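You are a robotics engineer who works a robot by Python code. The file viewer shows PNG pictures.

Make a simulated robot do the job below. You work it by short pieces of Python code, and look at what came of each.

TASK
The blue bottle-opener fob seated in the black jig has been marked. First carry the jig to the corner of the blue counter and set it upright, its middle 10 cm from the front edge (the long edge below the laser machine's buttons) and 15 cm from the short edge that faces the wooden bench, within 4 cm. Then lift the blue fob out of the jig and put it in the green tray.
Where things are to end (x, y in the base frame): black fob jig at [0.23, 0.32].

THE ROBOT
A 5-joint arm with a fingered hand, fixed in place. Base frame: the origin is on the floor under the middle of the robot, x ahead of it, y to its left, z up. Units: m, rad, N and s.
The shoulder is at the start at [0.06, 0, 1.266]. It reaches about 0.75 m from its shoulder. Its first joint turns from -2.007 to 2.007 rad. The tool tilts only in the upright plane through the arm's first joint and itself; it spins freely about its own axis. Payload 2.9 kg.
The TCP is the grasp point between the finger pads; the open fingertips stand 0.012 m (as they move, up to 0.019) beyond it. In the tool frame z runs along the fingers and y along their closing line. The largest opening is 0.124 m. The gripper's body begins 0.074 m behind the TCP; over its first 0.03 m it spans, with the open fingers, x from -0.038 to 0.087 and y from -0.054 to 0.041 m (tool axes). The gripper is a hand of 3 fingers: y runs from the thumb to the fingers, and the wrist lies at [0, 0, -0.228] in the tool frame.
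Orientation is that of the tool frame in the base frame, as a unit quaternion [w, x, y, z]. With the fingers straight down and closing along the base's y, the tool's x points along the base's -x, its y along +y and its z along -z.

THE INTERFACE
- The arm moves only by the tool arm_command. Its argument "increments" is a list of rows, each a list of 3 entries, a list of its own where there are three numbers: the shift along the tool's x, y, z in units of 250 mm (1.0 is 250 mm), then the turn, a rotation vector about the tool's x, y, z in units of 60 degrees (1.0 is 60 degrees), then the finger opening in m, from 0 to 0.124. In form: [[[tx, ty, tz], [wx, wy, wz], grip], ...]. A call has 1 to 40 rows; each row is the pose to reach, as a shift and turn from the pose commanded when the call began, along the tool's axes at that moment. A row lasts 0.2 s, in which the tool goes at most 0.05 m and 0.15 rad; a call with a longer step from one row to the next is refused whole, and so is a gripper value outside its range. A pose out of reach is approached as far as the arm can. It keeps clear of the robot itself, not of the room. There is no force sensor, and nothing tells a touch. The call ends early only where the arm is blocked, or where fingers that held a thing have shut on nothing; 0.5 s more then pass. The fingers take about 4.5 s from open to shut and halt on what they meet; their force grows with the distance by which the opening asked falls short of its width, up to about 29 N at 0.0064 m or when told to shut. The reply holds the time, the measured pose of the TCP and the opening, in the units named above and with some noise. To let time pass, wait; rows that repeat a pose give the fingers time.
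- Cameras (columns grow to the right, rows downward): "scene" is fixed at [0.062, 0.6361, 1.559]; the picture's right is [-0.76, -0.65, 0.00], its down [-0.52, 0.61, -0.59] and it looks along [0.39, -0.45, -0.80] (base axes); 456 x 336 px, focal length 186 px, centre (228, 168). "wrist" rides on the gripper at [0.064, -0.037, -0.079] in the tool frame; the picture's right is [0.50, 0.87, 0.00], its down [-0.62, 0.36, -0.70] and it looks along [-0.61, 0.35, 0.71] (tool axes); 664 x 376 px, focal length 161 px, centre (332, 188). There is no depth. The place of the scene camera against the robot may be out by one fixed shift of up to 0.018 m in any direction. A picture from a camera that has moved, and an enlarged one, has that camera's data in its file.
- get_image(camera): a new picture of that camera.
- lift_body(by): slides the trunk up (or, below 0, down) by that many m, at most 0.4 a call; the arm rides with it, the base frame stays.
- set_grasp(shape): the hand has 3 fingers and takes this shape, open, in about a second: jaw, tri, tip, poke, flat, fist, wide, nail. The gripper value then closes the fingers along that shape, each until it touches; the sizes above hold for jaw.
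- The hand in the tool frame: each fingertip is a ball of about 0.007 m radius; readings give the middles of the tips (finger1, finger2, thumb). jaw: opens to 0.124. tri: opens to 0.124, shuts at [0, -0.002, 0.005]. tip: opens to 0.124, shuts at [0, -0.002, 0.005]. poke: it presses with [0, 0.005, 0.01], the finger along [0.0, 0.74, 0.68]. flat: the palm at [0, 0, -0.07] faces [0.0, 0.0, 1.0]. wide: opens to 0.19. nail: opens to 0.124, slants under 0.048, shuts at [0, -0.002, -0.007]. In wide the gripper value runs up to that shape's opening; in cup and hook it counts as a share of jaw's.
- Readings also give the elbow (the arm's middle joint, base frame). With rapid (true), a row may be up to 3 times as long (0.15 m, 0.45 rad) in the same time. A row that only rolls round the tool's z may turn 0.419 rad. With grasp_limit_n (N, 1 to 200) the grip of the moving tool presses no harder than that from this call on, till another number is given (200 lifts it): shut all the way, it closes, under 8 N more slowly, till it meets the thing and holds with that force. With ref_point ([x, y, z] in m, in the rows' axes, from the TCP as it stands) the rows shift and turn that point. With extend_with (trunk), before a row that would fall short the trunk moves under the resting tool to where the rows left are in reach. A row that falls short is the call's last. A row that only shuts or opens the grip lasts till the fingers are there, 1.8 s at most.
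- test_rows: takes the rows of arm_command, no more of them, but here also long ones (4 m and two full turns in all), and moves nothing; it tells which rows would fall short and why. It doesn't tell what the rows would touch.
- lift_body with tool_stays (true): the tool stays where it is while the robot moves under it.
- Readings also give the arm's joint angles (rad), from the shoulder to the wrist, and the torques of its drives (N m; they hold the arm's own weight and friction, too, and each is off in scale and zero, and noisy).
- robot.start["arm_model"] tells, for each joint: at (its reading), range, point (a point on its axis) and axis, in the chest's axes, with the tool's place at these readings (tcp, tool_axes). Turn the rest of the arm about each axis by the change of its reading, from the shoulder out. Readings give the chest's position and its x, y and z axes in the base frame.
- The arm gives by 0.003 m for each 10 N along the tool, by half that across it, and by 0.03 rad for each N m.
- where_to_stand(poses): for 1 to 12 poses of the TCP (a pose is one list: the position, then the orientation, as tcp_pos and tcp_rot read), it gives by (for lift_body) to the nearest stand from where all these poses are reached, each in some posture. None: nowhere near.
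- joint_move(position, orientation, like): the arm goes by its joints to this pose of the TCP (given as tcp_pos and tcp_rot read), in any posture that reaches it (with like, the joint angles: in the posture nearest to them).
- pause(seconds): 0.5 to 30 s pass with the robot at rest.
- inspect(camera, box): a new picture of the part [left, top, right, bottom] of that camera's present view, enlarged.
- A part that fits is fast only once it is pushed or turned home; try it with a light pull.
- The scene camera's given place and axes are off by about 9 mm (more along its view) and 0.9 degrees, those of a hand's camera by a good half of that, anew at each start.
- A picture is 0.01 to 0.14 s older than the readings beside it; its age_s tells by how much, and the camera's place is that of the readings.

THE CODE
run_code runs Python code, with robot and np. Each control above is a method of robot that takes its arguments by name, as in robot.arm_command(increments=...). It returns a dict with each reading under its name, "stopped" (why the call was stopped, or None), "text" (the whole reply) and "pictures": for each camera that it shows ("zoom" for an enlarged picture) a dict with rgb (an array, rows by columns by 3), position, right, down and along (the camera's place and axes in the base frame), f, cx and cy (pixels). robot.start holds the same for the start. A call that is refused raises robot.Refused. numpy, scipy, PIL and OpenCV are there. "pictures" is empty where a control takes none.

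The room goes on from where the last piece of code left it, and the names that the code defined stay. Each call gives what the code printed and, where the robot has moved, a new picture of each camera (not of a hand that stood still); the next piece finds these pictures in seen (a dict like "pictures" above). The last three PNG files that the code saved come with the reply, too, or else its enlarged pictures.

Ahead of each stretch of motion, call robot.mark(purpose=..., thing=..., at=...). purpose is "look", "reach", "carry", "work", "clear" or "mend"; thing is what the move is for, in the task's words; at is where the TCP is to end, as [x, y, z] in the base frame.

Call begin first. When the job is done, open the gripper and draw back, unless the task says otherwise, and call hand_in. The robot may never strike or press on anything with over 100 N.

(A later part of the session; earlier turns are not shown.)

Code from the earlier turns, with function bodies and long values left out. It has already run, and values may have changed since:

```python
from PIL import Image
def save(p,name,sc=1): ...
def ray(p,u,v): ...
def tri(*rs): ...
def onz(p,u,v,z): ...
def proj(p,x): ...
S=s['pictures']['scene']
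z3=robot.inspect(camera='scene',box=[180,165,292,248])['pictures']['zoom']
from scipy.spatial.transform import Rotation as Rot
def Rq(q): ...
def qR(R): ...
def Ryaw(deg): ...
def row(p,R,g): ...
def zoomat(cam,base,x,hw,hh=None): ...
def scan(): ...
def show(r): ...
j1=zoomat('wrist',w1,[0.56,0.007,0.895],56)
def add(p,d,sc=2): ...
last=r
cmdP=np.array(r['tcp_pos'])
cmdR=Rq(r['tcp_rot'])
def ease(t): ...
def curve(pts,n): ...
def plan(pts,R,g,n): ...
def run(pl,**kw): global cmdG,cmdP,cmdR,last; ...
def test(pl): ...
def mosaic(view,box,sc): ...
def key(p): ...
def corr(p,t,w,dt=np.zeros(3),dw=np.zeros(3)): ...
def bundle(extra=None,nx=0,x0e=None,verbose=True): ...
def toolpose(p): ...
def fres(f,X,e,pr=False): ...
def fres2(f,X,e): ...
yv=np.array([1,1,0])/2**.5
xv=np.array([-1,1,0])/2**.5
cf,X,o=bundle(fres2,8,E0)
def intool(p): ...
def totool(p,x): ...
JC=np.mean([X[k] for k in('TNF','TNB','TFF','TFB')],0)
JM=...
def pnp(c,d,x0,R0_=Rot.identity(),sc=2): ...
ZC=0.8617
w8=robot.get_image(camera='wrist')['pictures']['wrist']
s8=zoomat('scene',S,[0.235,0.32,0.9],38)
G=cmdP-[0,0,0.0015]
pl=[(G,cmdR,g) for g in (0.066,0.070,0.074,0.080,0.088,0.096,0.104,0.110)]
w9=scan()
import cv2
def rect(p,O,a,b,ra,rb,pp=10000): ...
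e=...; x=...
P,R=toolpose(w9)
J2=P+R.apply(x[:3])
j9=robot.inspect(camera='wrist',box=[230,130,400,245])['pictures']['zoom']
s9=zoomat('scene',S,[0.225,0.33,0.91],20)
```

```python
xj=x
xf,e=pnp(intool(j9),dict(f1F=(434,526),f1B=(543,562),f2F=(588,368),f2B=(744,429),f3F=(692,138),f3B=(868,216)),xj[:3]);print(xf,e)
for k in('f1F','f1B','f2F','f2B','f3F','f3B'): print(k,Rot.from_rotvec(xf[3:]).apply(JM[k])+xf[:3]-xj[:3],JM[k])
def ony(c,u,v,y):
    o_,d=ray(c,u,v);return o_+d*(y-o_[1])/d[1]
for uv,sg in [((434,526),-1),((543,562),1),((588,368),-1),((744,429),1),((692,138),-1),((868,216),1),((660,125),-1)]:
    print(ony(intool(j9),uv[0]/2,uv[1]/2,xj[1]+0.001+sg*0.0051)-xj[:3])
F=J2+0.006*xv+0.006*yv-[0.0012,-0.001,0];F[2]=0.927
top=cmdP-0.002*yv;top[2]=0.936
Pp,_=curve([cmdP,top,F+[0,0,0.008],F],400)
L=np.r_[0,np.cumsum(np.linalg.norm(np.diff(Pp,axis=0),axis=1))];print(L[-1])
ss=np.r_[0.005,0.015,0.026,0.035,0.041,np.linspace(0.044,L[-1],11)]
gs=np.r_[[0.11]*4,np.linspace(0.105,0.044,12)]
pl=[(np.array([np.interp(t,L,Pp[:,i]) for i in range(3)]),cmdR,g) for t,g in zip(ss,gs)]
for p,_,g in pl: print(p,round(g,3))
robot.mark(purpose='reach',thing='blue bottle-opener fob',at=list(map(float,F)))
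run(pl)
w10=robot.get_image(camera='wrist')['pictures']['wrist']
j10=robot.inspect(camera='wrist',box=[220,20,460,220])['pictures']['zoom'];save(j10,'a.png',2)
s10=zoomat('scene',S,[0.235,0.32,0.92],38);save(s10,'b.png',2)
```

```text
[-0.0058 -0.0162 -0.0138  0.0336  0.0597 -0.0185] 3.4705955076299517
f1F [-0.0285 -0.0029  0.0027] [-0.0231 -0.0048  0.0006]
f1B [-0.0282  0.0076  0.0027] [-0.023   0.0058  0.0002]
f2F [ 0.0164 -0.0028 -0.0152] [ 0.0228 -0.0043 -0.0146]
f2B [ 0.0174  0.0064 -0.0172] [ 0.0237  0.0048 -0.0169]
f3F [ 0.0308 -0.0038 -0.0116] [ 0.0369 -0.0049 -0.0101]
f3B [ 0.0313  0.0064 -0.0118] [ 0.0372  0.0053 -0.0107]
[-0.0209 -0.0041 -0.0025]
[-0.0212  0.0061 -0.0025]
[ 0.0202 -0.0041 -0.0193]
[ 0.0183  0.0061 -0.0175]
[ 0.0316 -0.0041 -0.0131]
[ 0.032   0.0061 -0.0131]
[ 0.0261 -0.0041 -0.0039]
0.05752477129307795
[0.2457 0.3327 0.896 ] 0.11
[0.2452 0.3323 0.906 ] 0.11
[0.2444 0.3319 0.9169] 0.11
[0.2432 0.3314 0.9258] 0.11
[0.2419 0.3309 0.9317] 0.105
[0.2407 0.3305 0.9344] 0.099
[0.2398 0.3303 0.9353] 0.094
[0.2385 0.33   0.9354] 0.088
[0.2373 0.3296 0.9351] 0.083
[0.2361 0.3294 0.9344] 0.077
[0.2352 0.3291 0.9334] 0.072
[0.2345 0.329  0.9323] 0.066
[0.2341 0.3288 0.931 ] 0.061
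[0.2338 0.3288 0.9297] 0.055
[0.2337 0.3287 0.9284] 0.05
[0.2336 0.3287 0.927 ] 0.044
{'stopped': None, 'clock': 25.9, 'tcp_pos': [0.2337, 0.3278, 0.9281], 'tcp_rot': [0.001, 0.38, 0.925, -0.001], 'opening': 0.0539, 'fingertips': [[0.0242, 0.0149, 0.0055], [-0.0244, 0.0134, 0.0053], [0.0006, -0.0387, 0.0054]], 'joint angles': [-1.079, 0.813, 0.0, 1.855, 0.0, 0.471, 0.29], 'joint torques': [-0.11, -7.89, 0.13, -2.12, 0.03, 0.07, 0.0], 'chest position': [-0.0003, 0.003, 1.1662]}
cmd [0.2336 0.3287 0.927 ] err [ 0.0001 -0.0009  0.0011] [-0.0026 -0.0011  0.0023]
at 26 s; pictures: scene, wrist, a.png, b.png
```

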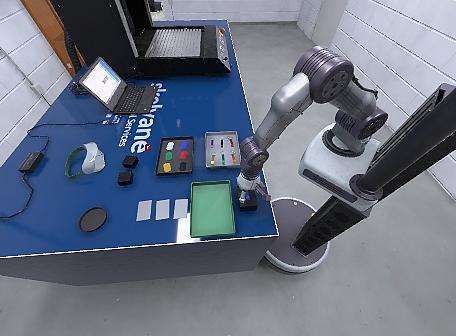

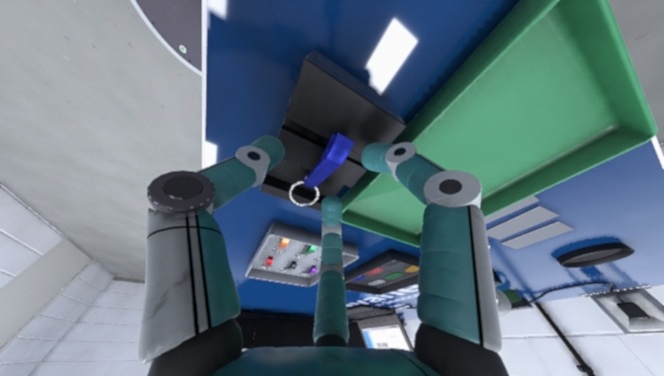

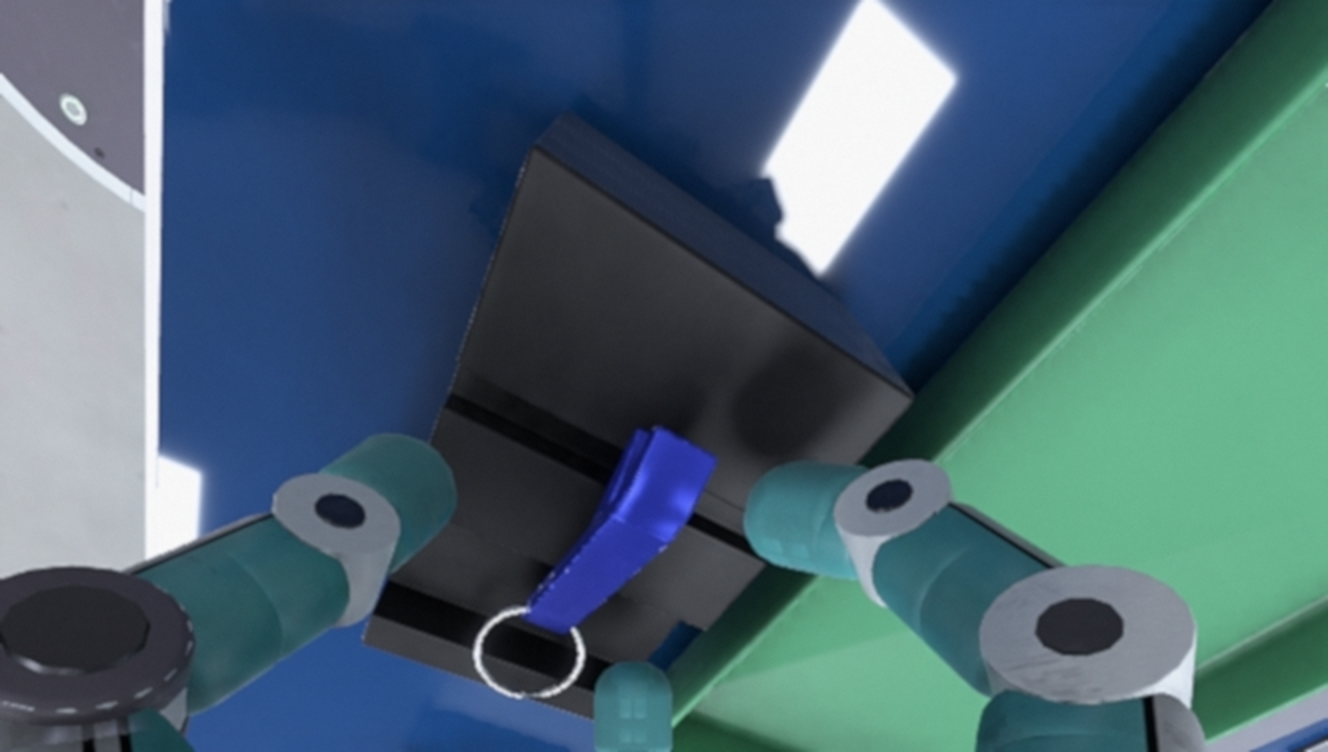

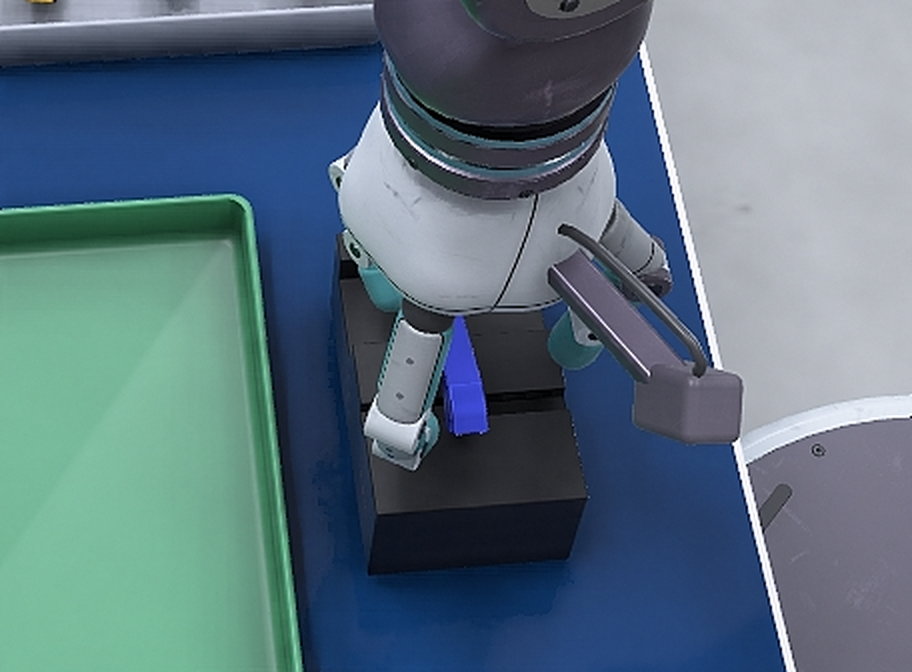

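```python
xj2,e=pnp(intool(j10),dict(TNF=(532,146),TNB=(915,397),TFF=(361,642),BNF=(566,112),MB=(703,630)),[0,-0.006,0.02]);print(xj2,e)
def injig(p,x):
    c=intool(p);Ri=Rot.from_rotvec(x[3:]).inv();q=dict(c)
    q.update(position=Ri.apply(c['position']-x[:3]),**{k:Ri.apply(c[k]) for k in('right','down','along')});return q
a=dict(f1F=(434,526),f1B=(543,562),f2F=(588,368),f2B=(744,429),f3F=(692,138),f3B=(868,216),claw=(660,125))
b=dict(f1F=(523,621),f1B=(567,635),f2F=(613,518),f2B=(671,541),f3F=(657,425),f3B=(718,459),claw=(639,429))
for k in a:
    x_,e=tri(ray(injig(j9,xj),*np.array(a[k])/2),ray(injig(j10,xj2),*np.array(b[k])/2));print(k,x_,Rot.from_rotvec(xj2[3:]).apply(x_)+xj2[:3],e)
for t in last['fingertips']: print(proj(intool(j10),t)*2, 2*0.007*j10['f']/((np.array(t)-intool(j10)['position'])@intool(j10)['along']))
print(robot.test_rows(increments=[row(cmdP,cmdR,0.044)])['text'])
```

```text
[-0.0071 -0.0055  0.0211 -0.0048  0.0017 -0.0078] 1.6722889202849274
f1F [-0.0285 -0.003   0.0027] [-0.0356 -0.0083  0.0239] [0.00031061384287575525, 0.0003106138428757552]
f1B [-0.0257  0.007   0.0005] [-0.0327  0.0017  0.0217] [6.694706445238143e-05, 6.694706445238619e-05]
f2F [ 0.0167 -0.0031 -0.0156] [ 0.0096 -0.0088  0.0055] [7.046723645022644e-05, 7.046723645022533e-05]
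f2B [ 0.0189  0.0059 -0.018 ] [0.0118 0.0002 0.003 ] [0.00011560458071791807, 0.00011560458071791383]
f3F [ 0.0326 -0.0044 -0.0144] [ 0.0254 -0.0102  0.0067] [7.541927378229644e-05, 7.541927378229271e-05]
f3B [ 0.0316  0.0066 -0.0124] [0.0246 0.0008 0.0086] [8.139853252316072e-05, 8.139853252315274e-05]
claw [ 0.0268 -0.0041 -0.0049] [ 0.0197 -0.0099  0.0162] [2.040421357273751e-05, 2.0404213572733537e-05]
[793.7689 512.4893] 45.633567657184116
[630.6084 687.6188] 34.71275572311207
[404.0859 478.3036] 47.6508305293937
every row is in reach
fingertips at the last pose, as now bent (base frame): [[0.227, 0.355, 0.923], [0.261, 0.321, 0.923], [0.21, 0.303, 0.923]]
at 26 s; pictures: scene, wrist
```

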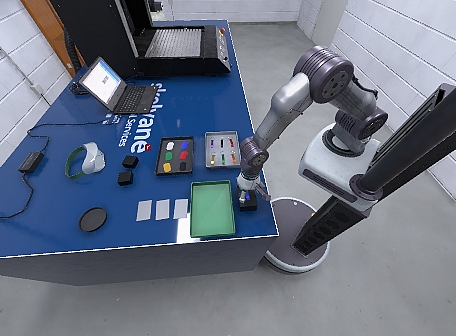

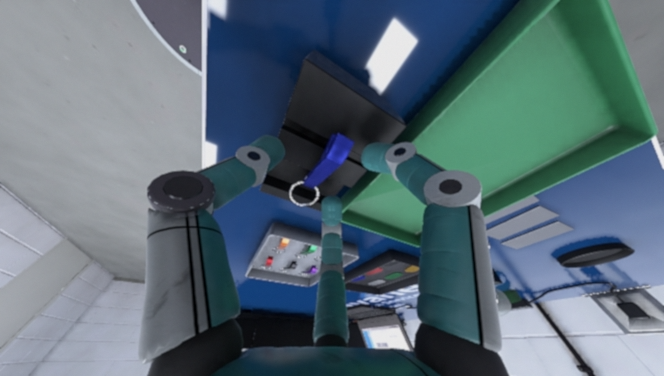

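```python
F=cmdP+0.002*yv+0.0005*xv+[0,0,-0.0068]
pl=plan([F],cmdR,0.030,4)
robot.mark(purpose='reach',thing='blue bottle-opener fob',at=list(map(float,F)))
run(pl)
j11=robot.inspect(camera='wrist',box=[220,40,460,220])['pictures']['zoom'];save(j11,'a.png',2)
s11=zoomat('scene',S,[0.235,0.32,0.92],38);save(s11,'b.png',2)
```

```text
{'stopped': None, 'clock': 27.4, 'tcp_pos': [0.2367, 0.3296, 0.9215], 'tcp_rot': [0.001, 0.38, 0.925, -0.001], 'opening': 0.0284, 'fingertips': [[0.0145, 0.0089, 0.004], [-0.0152, 0.0086, 0.0038], [0.0, -0.0192, 0.0041]], 'joint angles': [-1.077, 0.836, 0.0, 1.84, 0.0, 0.464, 0.288], 'joint torques': [-0.1, -7.54, 0.06, -2.06, 0.03, -0.04, 0.03], 'chest position': [-0.0003, 0.003, 1.1662]}
cmd [0.2347 0.3305 0.9202] err [ 0.002  -0.0009  0.0013] [-0.0026 -0.0011  0.0023]
at 27 s; pictures: scene, wrist, a.png, b.png
```

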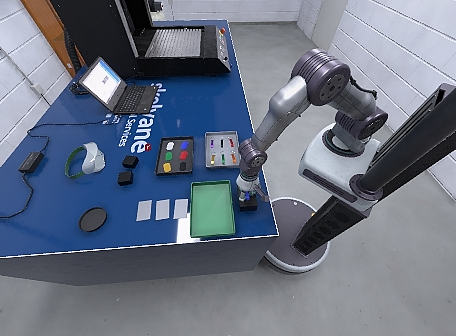

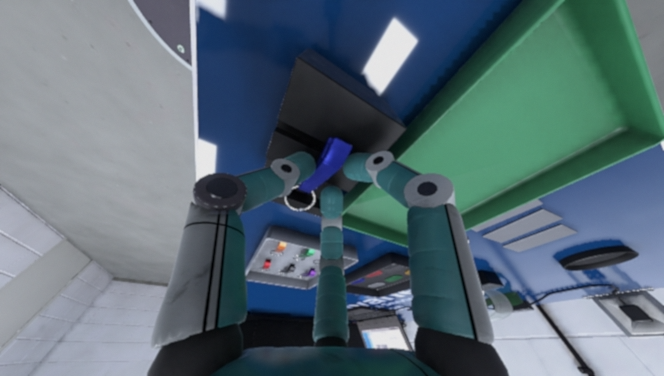

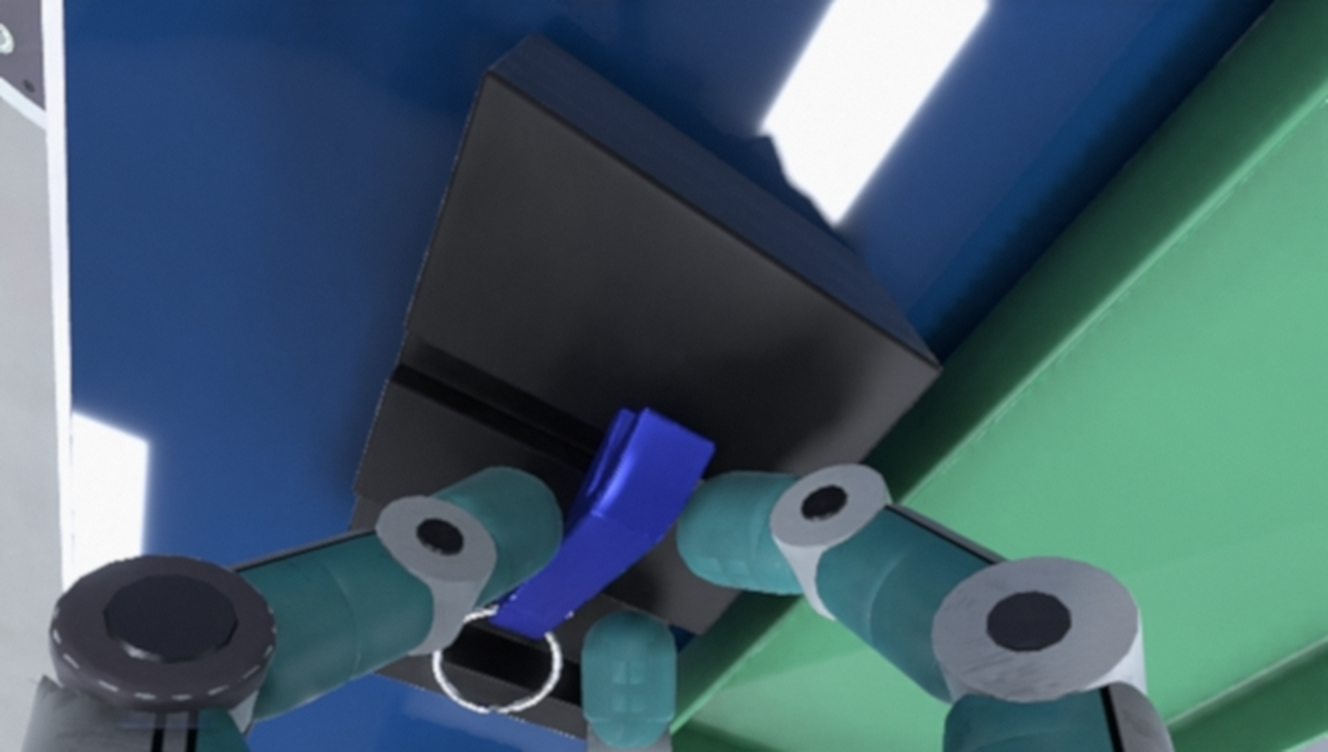

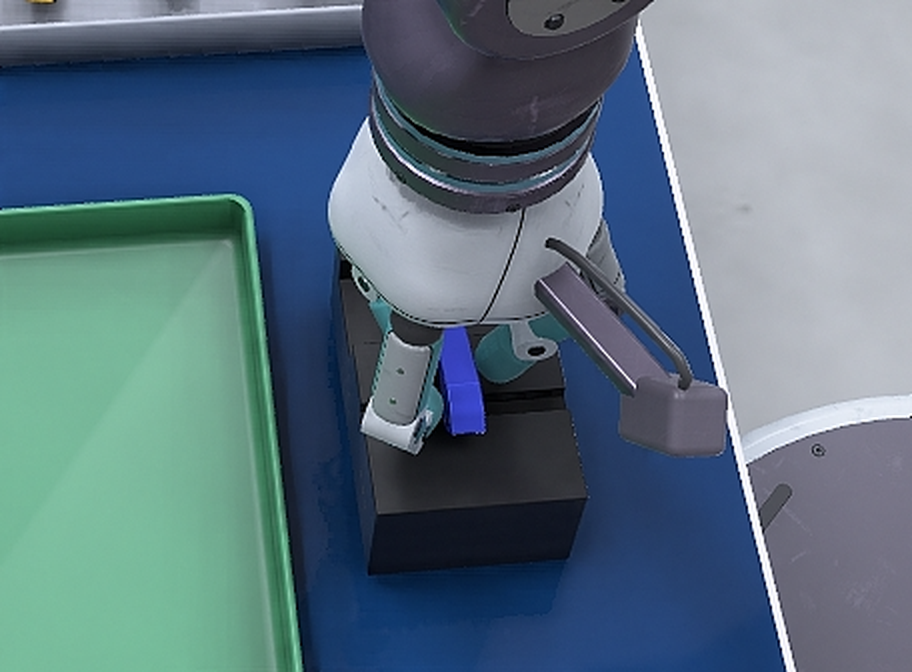

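```python
xj3,e=pnp(intool(j11),dict(TNF=(484,70),TNB=(943,369),BNF=(533,33),MB=(698,635),MF=(353,493)),[0,-0.006,0.02]);print(xj3,e)
c=dict(f1F=(487,621),f1B=(538,639),f2F=(588,514),f2B=(659,542),f3F=(644,407),f3B=(717,445),claw=(621,408))
for k in a:
    x_,e=tri(ray(injig(j9,xj),*np.array(a[k])/2),ray(injig(j10,xj2),*np.array(b[k])/2));xt=Rot.from_rotvec(xj3[3:]).apply(x_)+xj3[:3]
    print(k,xt,proj(intool(j11),xt)*2,c[k])
for t in last['fingertips']: print(proj(intool(j11),t)*2)
```

```text
[-0.0071 -0.0082  0.0146  0.0008 -0.0001 -0.0083] 1.9919789222249733
f1F [-0.0356 -0.011   0.0173] [488.2035 624.4852] (487, 621)
f1B [-0.0327 -0.001   0.0151] [540.9323 641.6652] (538, 639)
f2F [ 0.0097 -0.0114 -0.0011] [587.8999 511.9382] (588, 514)
f2B [ 0.0118 -0.0024 -0.0034] [656.149  538.8366] (659, 542)
f3F [ 0.0255 -0.0128  0.0002] [638.7832 404.3716] (644, 407)
f3B [ 0.0246 -0.0019  0.0021] [711.0223 442.7054] (717, 445)
claw [ 0.0197 -0.0125  0.0096] [618.6388 406.7219] (621, 408)
[732.5723 524.5929]
[628.5181 647.9624]
[509.6262 516.7109]
at 27 s; pictures: none, as the robot has not moved
```

```python
F=cmdP-0.001*yv+0.001*xv+[0,0,-0.0013]
robot.mark(purpose='reach',thing='blue bottle-opener fob',at=list(map(float,F)))
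run([(F,cmdR,0.026),(F,cmdR,0.0)],grasp_limit_n=6)
j12=robot.inspect(camera='wrist',box=[220,40,460,220])['pictures']['zoom'];save(j12,'a.png',2)
s12=zoomat('scene',S,[0.235,0.32,0.92],38);save(s12,'b.png',2)
```

```text
{'stopped': None, 'clock': 28.9, 'tcp_pos': [0.2349, 0.3282, 0.9198], 'tcp_rot': [0.001, 0.38, 0.925, -0.001], 'opening': 0.0137, 'fingertips': [[0.0078, 0.0045, 0.004], [-0.0092, 0.0052, 0.0037], [0.0, -0.0151, 0.0044]], 'joint angles': [-1.08, 0.838, 0.0, 1.845, 0.0, 0.457, 0.291], 'joint torques': [-0.21, -7.66, 0.02, -1.86, -0.01, 0.06, 0.02], 'chest position': [-0.0002, 0.003, 1.1662]}
cmd [0.2333 0.3305 0.9189] err [ 0.0016 -0.0023  0.0009] [-0.0026 -0.0011  0.0023]
at 29 s; pictures: scene, wrist, a.png, b.png
```

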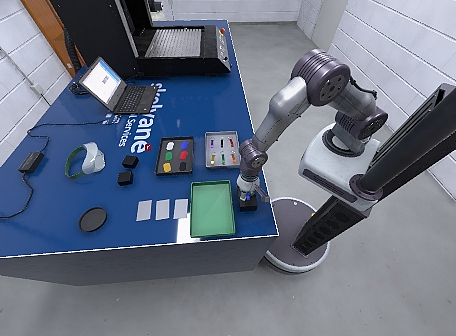

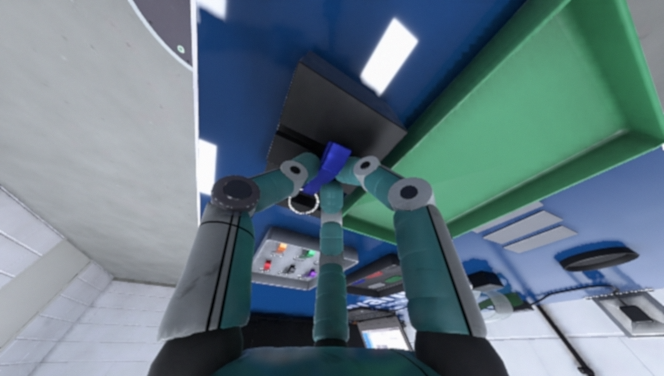

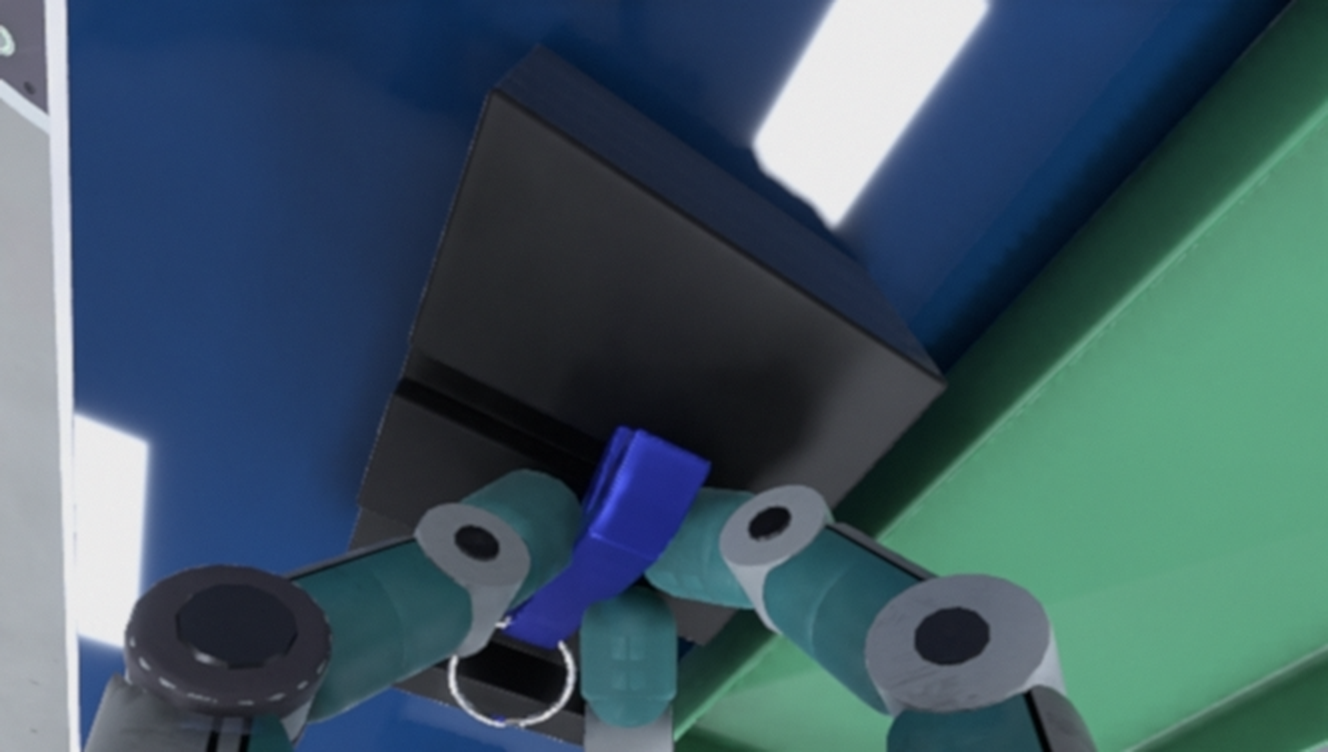

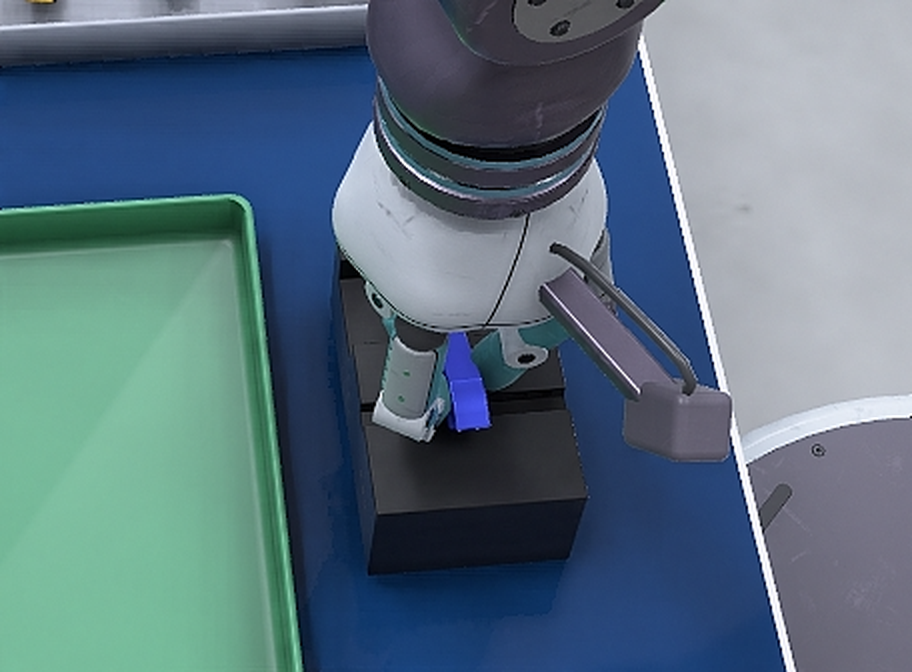

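```python
T=0.52*yv+0.09*xv;T[2]=0.915
robot.mark(purpose='carry',thing='blue bottle-opener fob',at=[float(T[0]),float(T[1]),0.882])
p0=cmdP.copy()
pl=plan([p0+[0,0,0.02],p0+[0,0,0.04],[T[0]-0.005,T[1]-0.007,0.96],T],cmdR,0.0,14)
test(pl)
run(pl)
w13=robot.get_image(camera='wrist')['pictures']['wrist']
j13=robot.inspect(camera='wrist',box=[250,110,420,230])['pictures']['zoom'];save(j13,'a.png',2)
s13=zoomat('scene',S,[T[0],T[1],0.91],38);save(s13,'b.png',2)
save(w13,'c.png',2)
```

```text
every row is in reach
fingertips at the last pose, as now bent (base frame): [[0.303, 0.44, 0.912], [0.315, 0.428, 0.912], [0.295, 0.42, 0.911]]
{'stopped': None, 'clock': 32.3, 'tcp_pos': [0.3054, 0.4298, 0.9161], 'tcp_rot': [0.001, 0.38, 0.925, -0.002], 'opening': 0.013, 'fingertips': [[0.0088, 0.0049, 0.0038], [-0.0093, 0.0053, 0.004], [0.0005, -0.0135, 0.0044]], 'joint angles': [-1.051, 1.197, 0.0, 0.953, 0.0, 0.99, 0.26], 'joint torques': [-0.19, -10.12, 0.09, -3.05, -0.02, -0.07, 0.03], 'chest position': [0.0001, 0.0034, 1.1662]}
cmd [0.3041 0.4313 0.915 ] err [ 0.0013 -0.0015  0.0011] [-0.0045 -0.0003  0.0023]
at 32 s; pictures: scene, wrist, a.png, b.png, c.png
```

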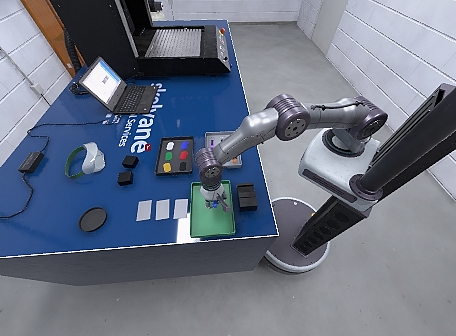

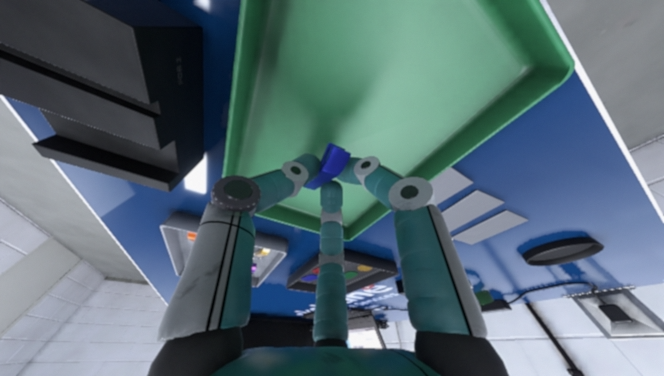

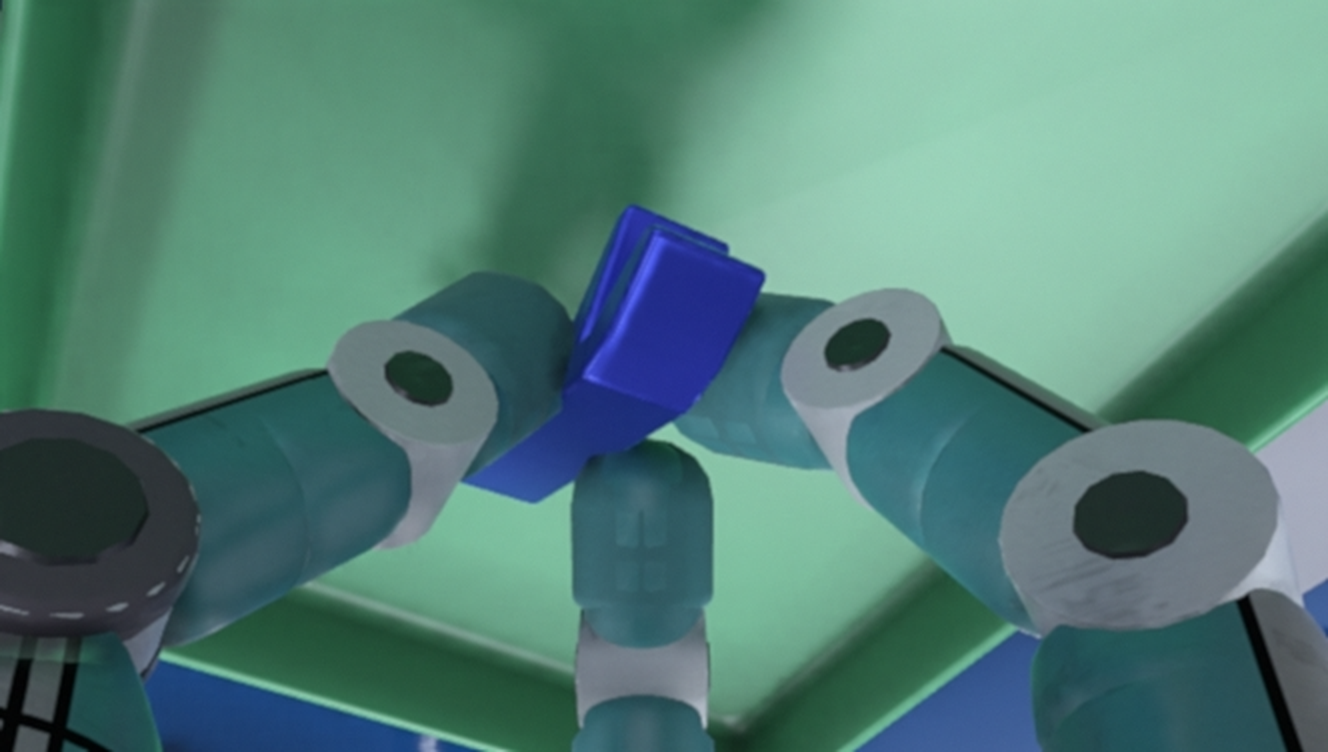

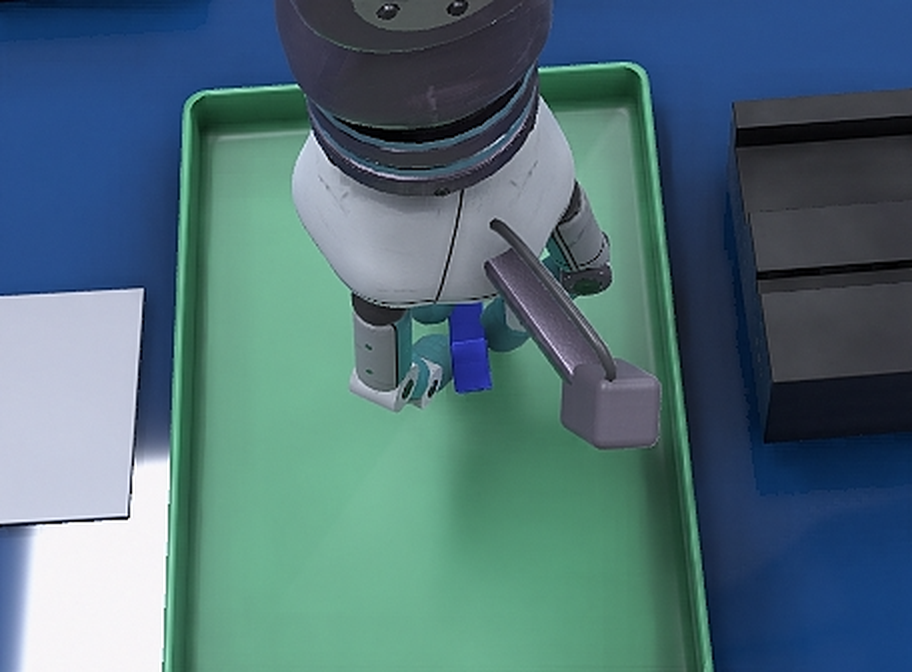

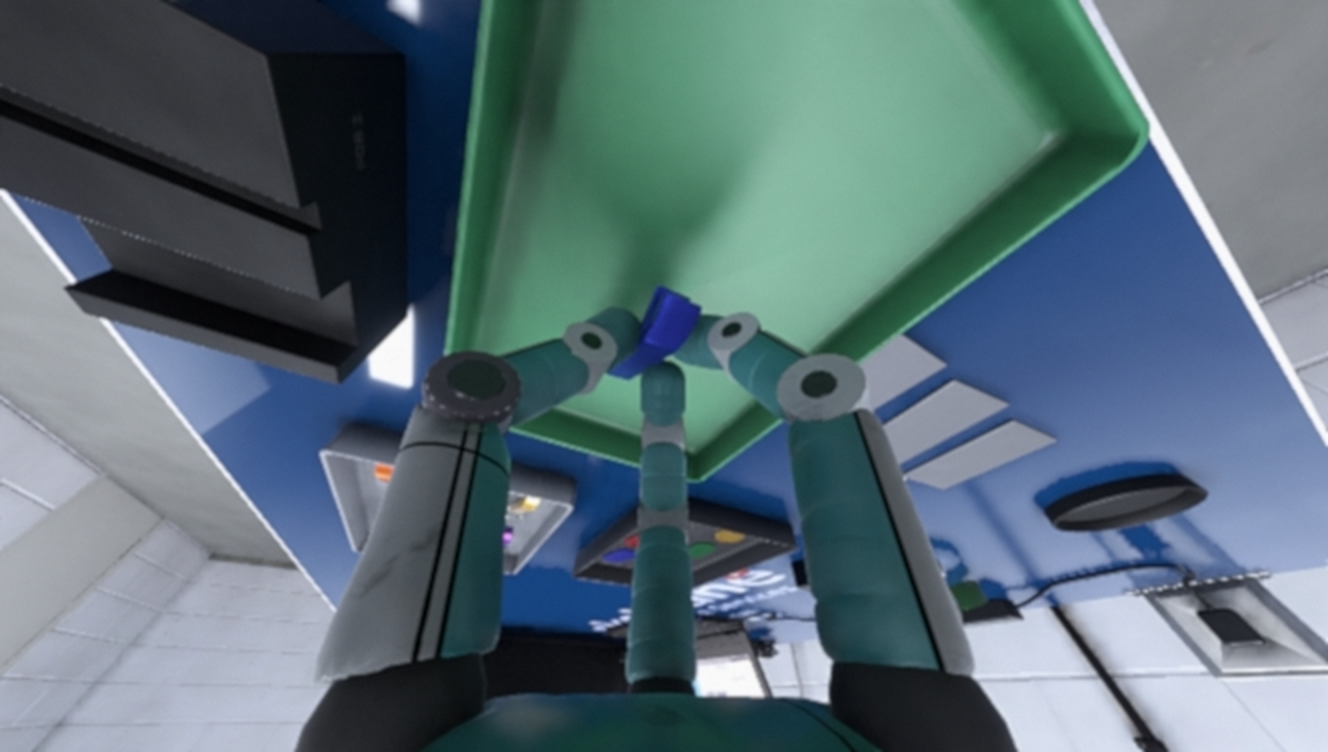

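```python
xf,e=pnp(intool(j13),dict(f1F=(460,480),f1B=(538,503),f2F=(584,378),f2B=(683,413),f3F=(657,227),f3B=(767,273)),[-0.013,-0.004,0.014]);print(xf,e)
Rf=Rot.from_rotvec(xf[3:])
for nm,p in [('tail top',[-0.023,0,0]),('tail bottom',[-0.021,0,0.003]),('hinge',[-0.019,0,0]),('claw',[0.030,0,0])]: print(nm,Rf.apply(p)+xf[:3])
for uv,sg in [((538,503),1),((584,378),-1),((683,413),1),((657,227),-1),((767,273),1),((630,203),-1)]:
    print(ony(intool(j13),uv[0]/2,uv[1]/2,-0.0045+sg*0.0051))
print('tray floor corner',tri(ray(cf(w13),1053/2,140/2),ray(cf(z3),104/2,570/2)),tri(ray(cf(j13),728/2,728/2),ray(cf(s13),203/2,135/2)))
print('jig',tri(ray(cf(w13),339/2,383/2),ray(cf(s13),733/2,101/2)),tri(ray(cf(w13),266/2,54/2),ray(cf(s13),772/2,382/2)),tri(ray(cf(w13),405/2,53/2),ray(cf(s13),764/2,442/2)))
```

```text
[-0.0118 -0.0046  0.0162  0.0625  0.2078 -0.069 ] 2.625259172092882
tail top [-0.0343 -0.0032  0.021 ]
tail bottom [-0.0317 -0.0035  0.0235]
hinge [-0.0304 -0.0034  0.0201]
claw [ 0.0174 -0.0064  0.0099]
[-0.0279  0.0006  0.0155]
[ 0.0069 -0.0096 -0.0038]
[ 0.0068  0.0006 -0.0025]
[ 0.0198 -0.0096  0.0025]
[0.0211 0.0006 0.0016]
[ 0.0147 -0.0096  0.0145]
tray floor corner (array([0.2912, 0.557 , 0.8698]), [0.0007423882008725782, 0.000742388200872605]) (array([0.4426, 0.4144, 0.8637]), [0.0016084362886854568, 0.0016084362886855093])
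jig (array([0.2949, 0.3058, 0.9061]), [0.00034305213026565936, 0.0003430521302656965]) (array([0.2225, 0.377 , 0.9064]), [0.0004739925050166712, 0.0004739925050165563]) (array([0.2223, 0.3774, 0.8623]), [0.0005598169827096831, 0.0005598169827097086])
at 32 s; pictures: none, as the robot has not moved
```

```python
T2=cmdP+0.018*xv;T2[2]=0.8805
robot.mark(purpose='carry',thing='blue bottle-opener fob',at=list(map(float,T2)))
pl=plan([[T2[0],T2[1],0.895],T2],cmdR,0.0,7)
run(pl)
j14=robot.inspect(camera='wrist',box=[250,110,420,230])['pictures']['zoom'];save(j14,'a.png',2)
s14=zoomat('scene',S,[T2[0],T2[1],0.88],38);save(s14,'b.png',2)
```

```text
{'stopped': None, 'clock': 34.5, 'tcp_pos': [0.2932, 0.4446, 0.88], 'tcp_rot': [0.001, 0.38, 0.925, -0.002], 'opening': 0.0131, 'fingertips': [[0.0079, 0.0052, 0.004], [-0.0093, 0.0053, 0.004], [-0.0001, -0.0148, 0.0045]], 'joint angles': [-1.086, 1.312, 0.0, 0.848, 0.0, 0.979, 0.295], 'joint torques': [-0.44, -9.93, 0.07, -3.1, 0.03, 0.0, 0.05], 'chest position': [-0.0, 0.0034, 1.1662]}
cmd [0.2913 0.4441 0.8805] err [ 0.0019  0.0005 -0.0005] [-0.0045 -0.0003  0.0023]
at 35 s; pictures: scene, wrist, a.png, b.png
```

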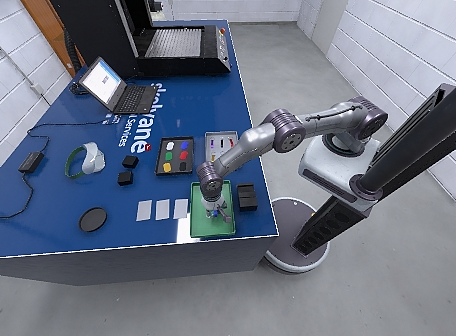

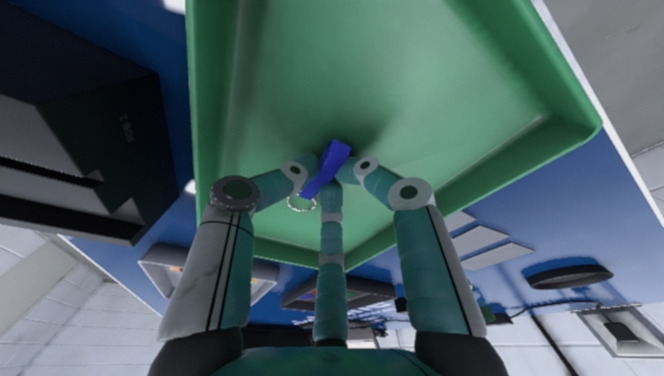

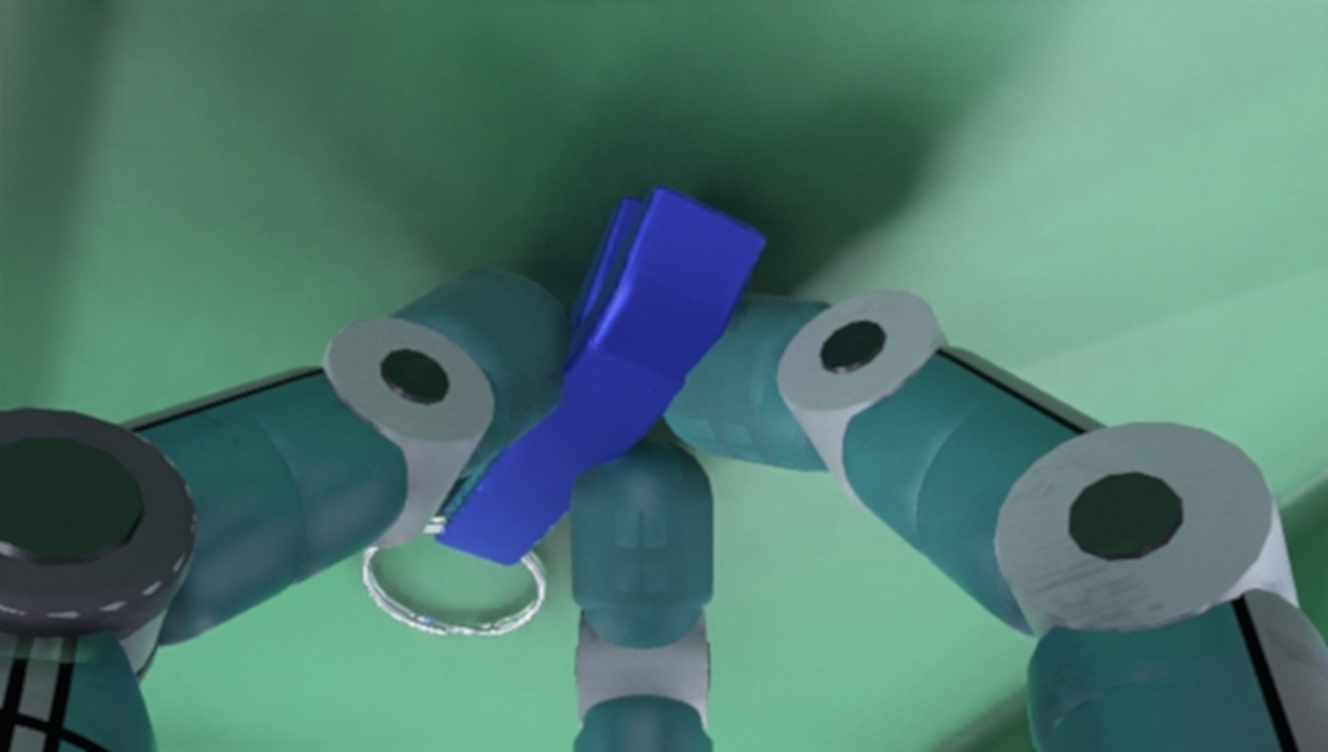

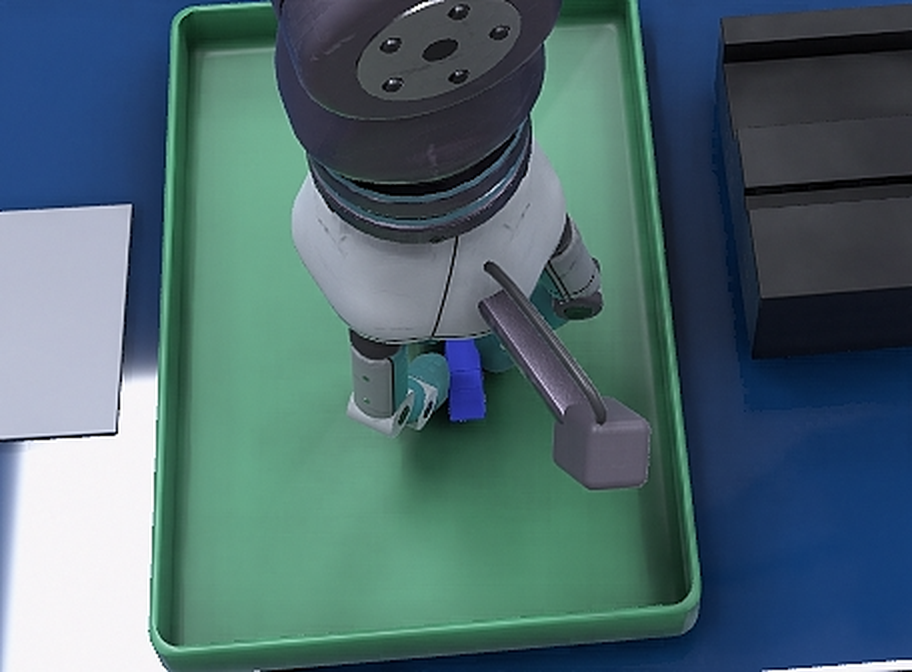

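```python
E=np.array([0.33,0.30,1.06])
robot.mark(purpose='clear',thing='blue bottle-opener fob',at=list(map(float,E)))
p0=cmdP.copy()
cmdG=0.045
pl=[(p0,cmdR,0.045)]+plan([p0+[0,0,0.06],p0+[0,0,0.14],E],cmdR,0.124,13)
pl=[pl[0]]+[(p,R_,min(0.124,0.045+0.0075*(i+1))) for i,(p,R_,g) in enumerate(pl[1:])]
test(pl)
run(pl)
s15=robot.inspect(camera='scene',box=[180,165,292,248])['pictures']['zoom'];save(s15,'a.png',2)
sf=robot.get_image(camera='scene')['pictures']['scene'];save(sf,'b.png',3)
s16=robot.inspect(camera='scene',box=[150,110,250,185])['pictures']['zoom'];save(s16,'c.png',2)
```

```text
every row is in reach
fingertips at the last pose, as now bent (base frame): [[0.329, 0.308, 1.057], [0.341, 0.296, 1.057], [0.32, 0.288, 1.056]]
{'stopped': None, 'clock': 38.5, 'tcp_pos': [0.33, 0.2983, 1.0598], 'tcp_rot': [0.001, 0.38, 0.925, -0.001], 'opening': 0.1241, 'fingertips': [[0.0603, 0.0336, 0.0049], [-0.0589, 0.0337, 0.005], [-0.0001, -0.0687, 0.0046]], 'joint angles': [-0.833, 0.606, 0.0, 1.559, 0.0, 0.976, 0.042], 'joint torques': [0.0, -7.09, 0.16, -3.53, 0.03, 0.11, -0.01], 'chest position': [0.0006, 0.0024, 1.1664]}
cmd [0.33 0.3  1.06] err [ 0.     -0.0017 -0.0002] [-0.0026 -0.0011  0.0023]
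at 39 s; pictures: scene, wrist, a.png, b.png, c.png
```

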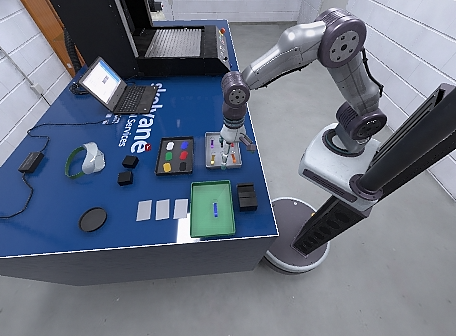

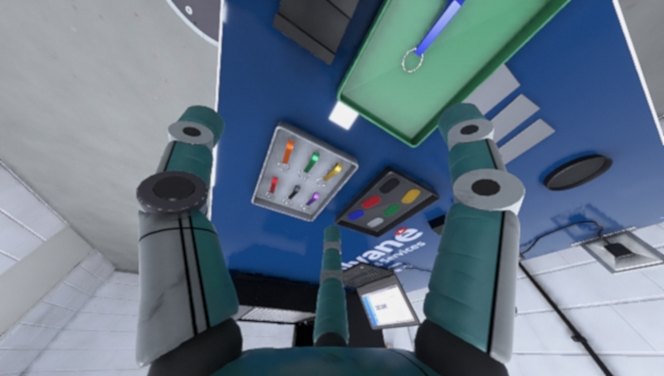

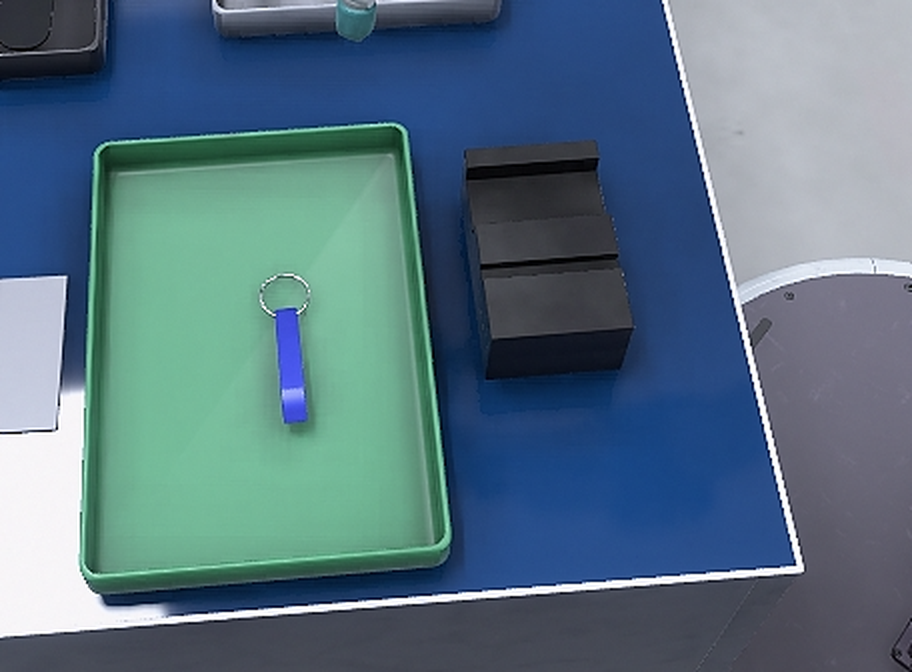

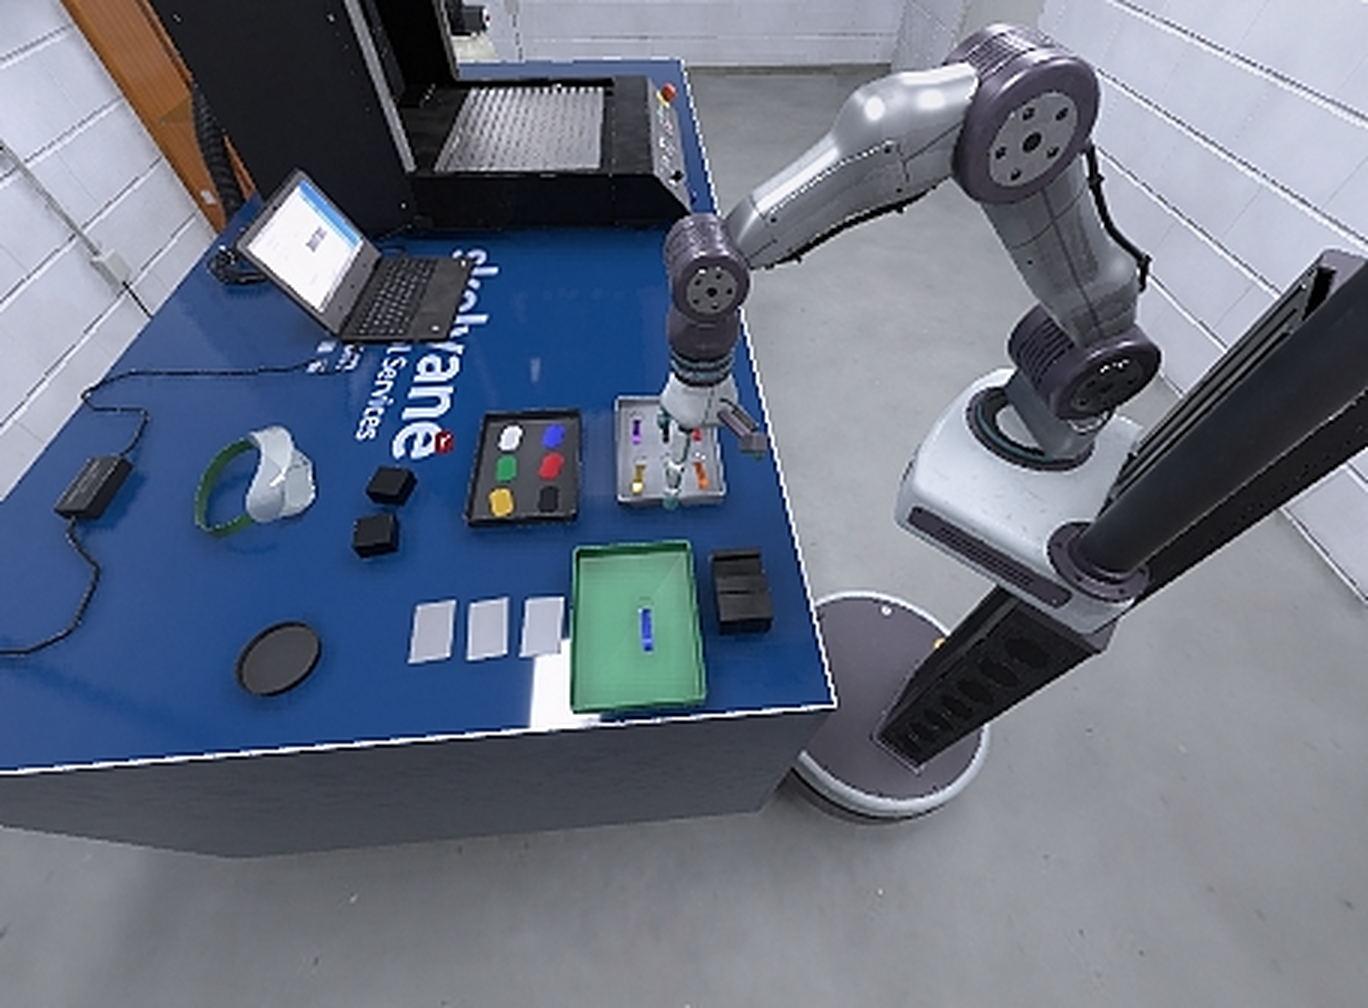

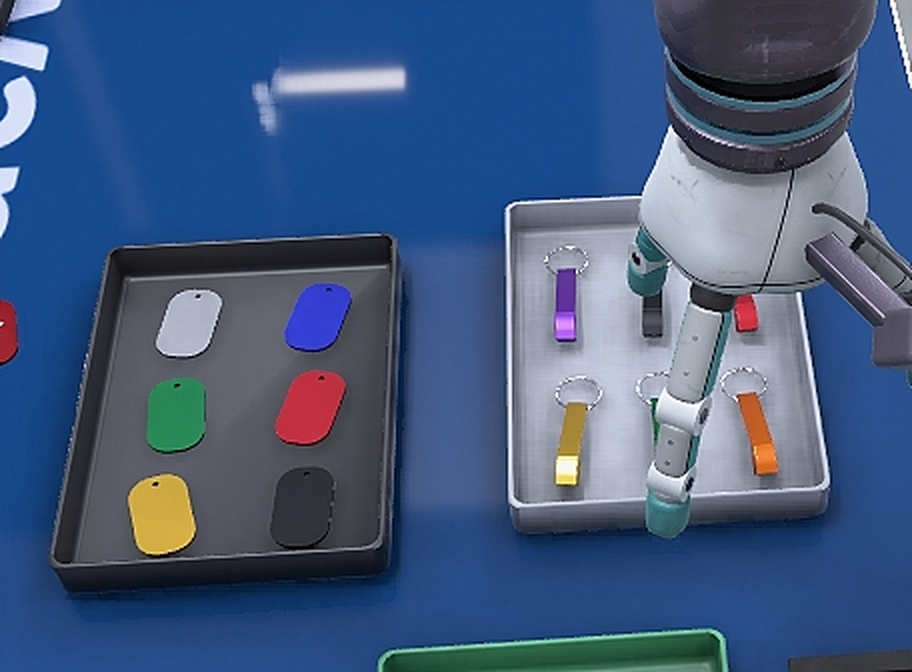

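```python
c=cf(s15)
m=np.mean([onz(c,u/2,v/2,0.9066) for u,v in [(466,150),(597,141),(634,328),(491,339)]],0)
C=onz(c,803/2,571/2,ZC);f_=onz(c,668/2,0,ZC)-C;s_=onz(c,300/2,612/2,ZC)-C
d=lambda e:abs(e[0]*(m-C)[1]-e[1]*(m-C)[0])/np.linalg.norm(e[:2])
print(m,'front',d(f_),'short',d(s_))
```

```text
[0.2355 0.3182 0.9066] front 0.09707696515863226 short 0.1503518651363143
at 39 s; pictures: none, as the robot has not moved
```

Request:
hand_in()

```text
Handed in.
```

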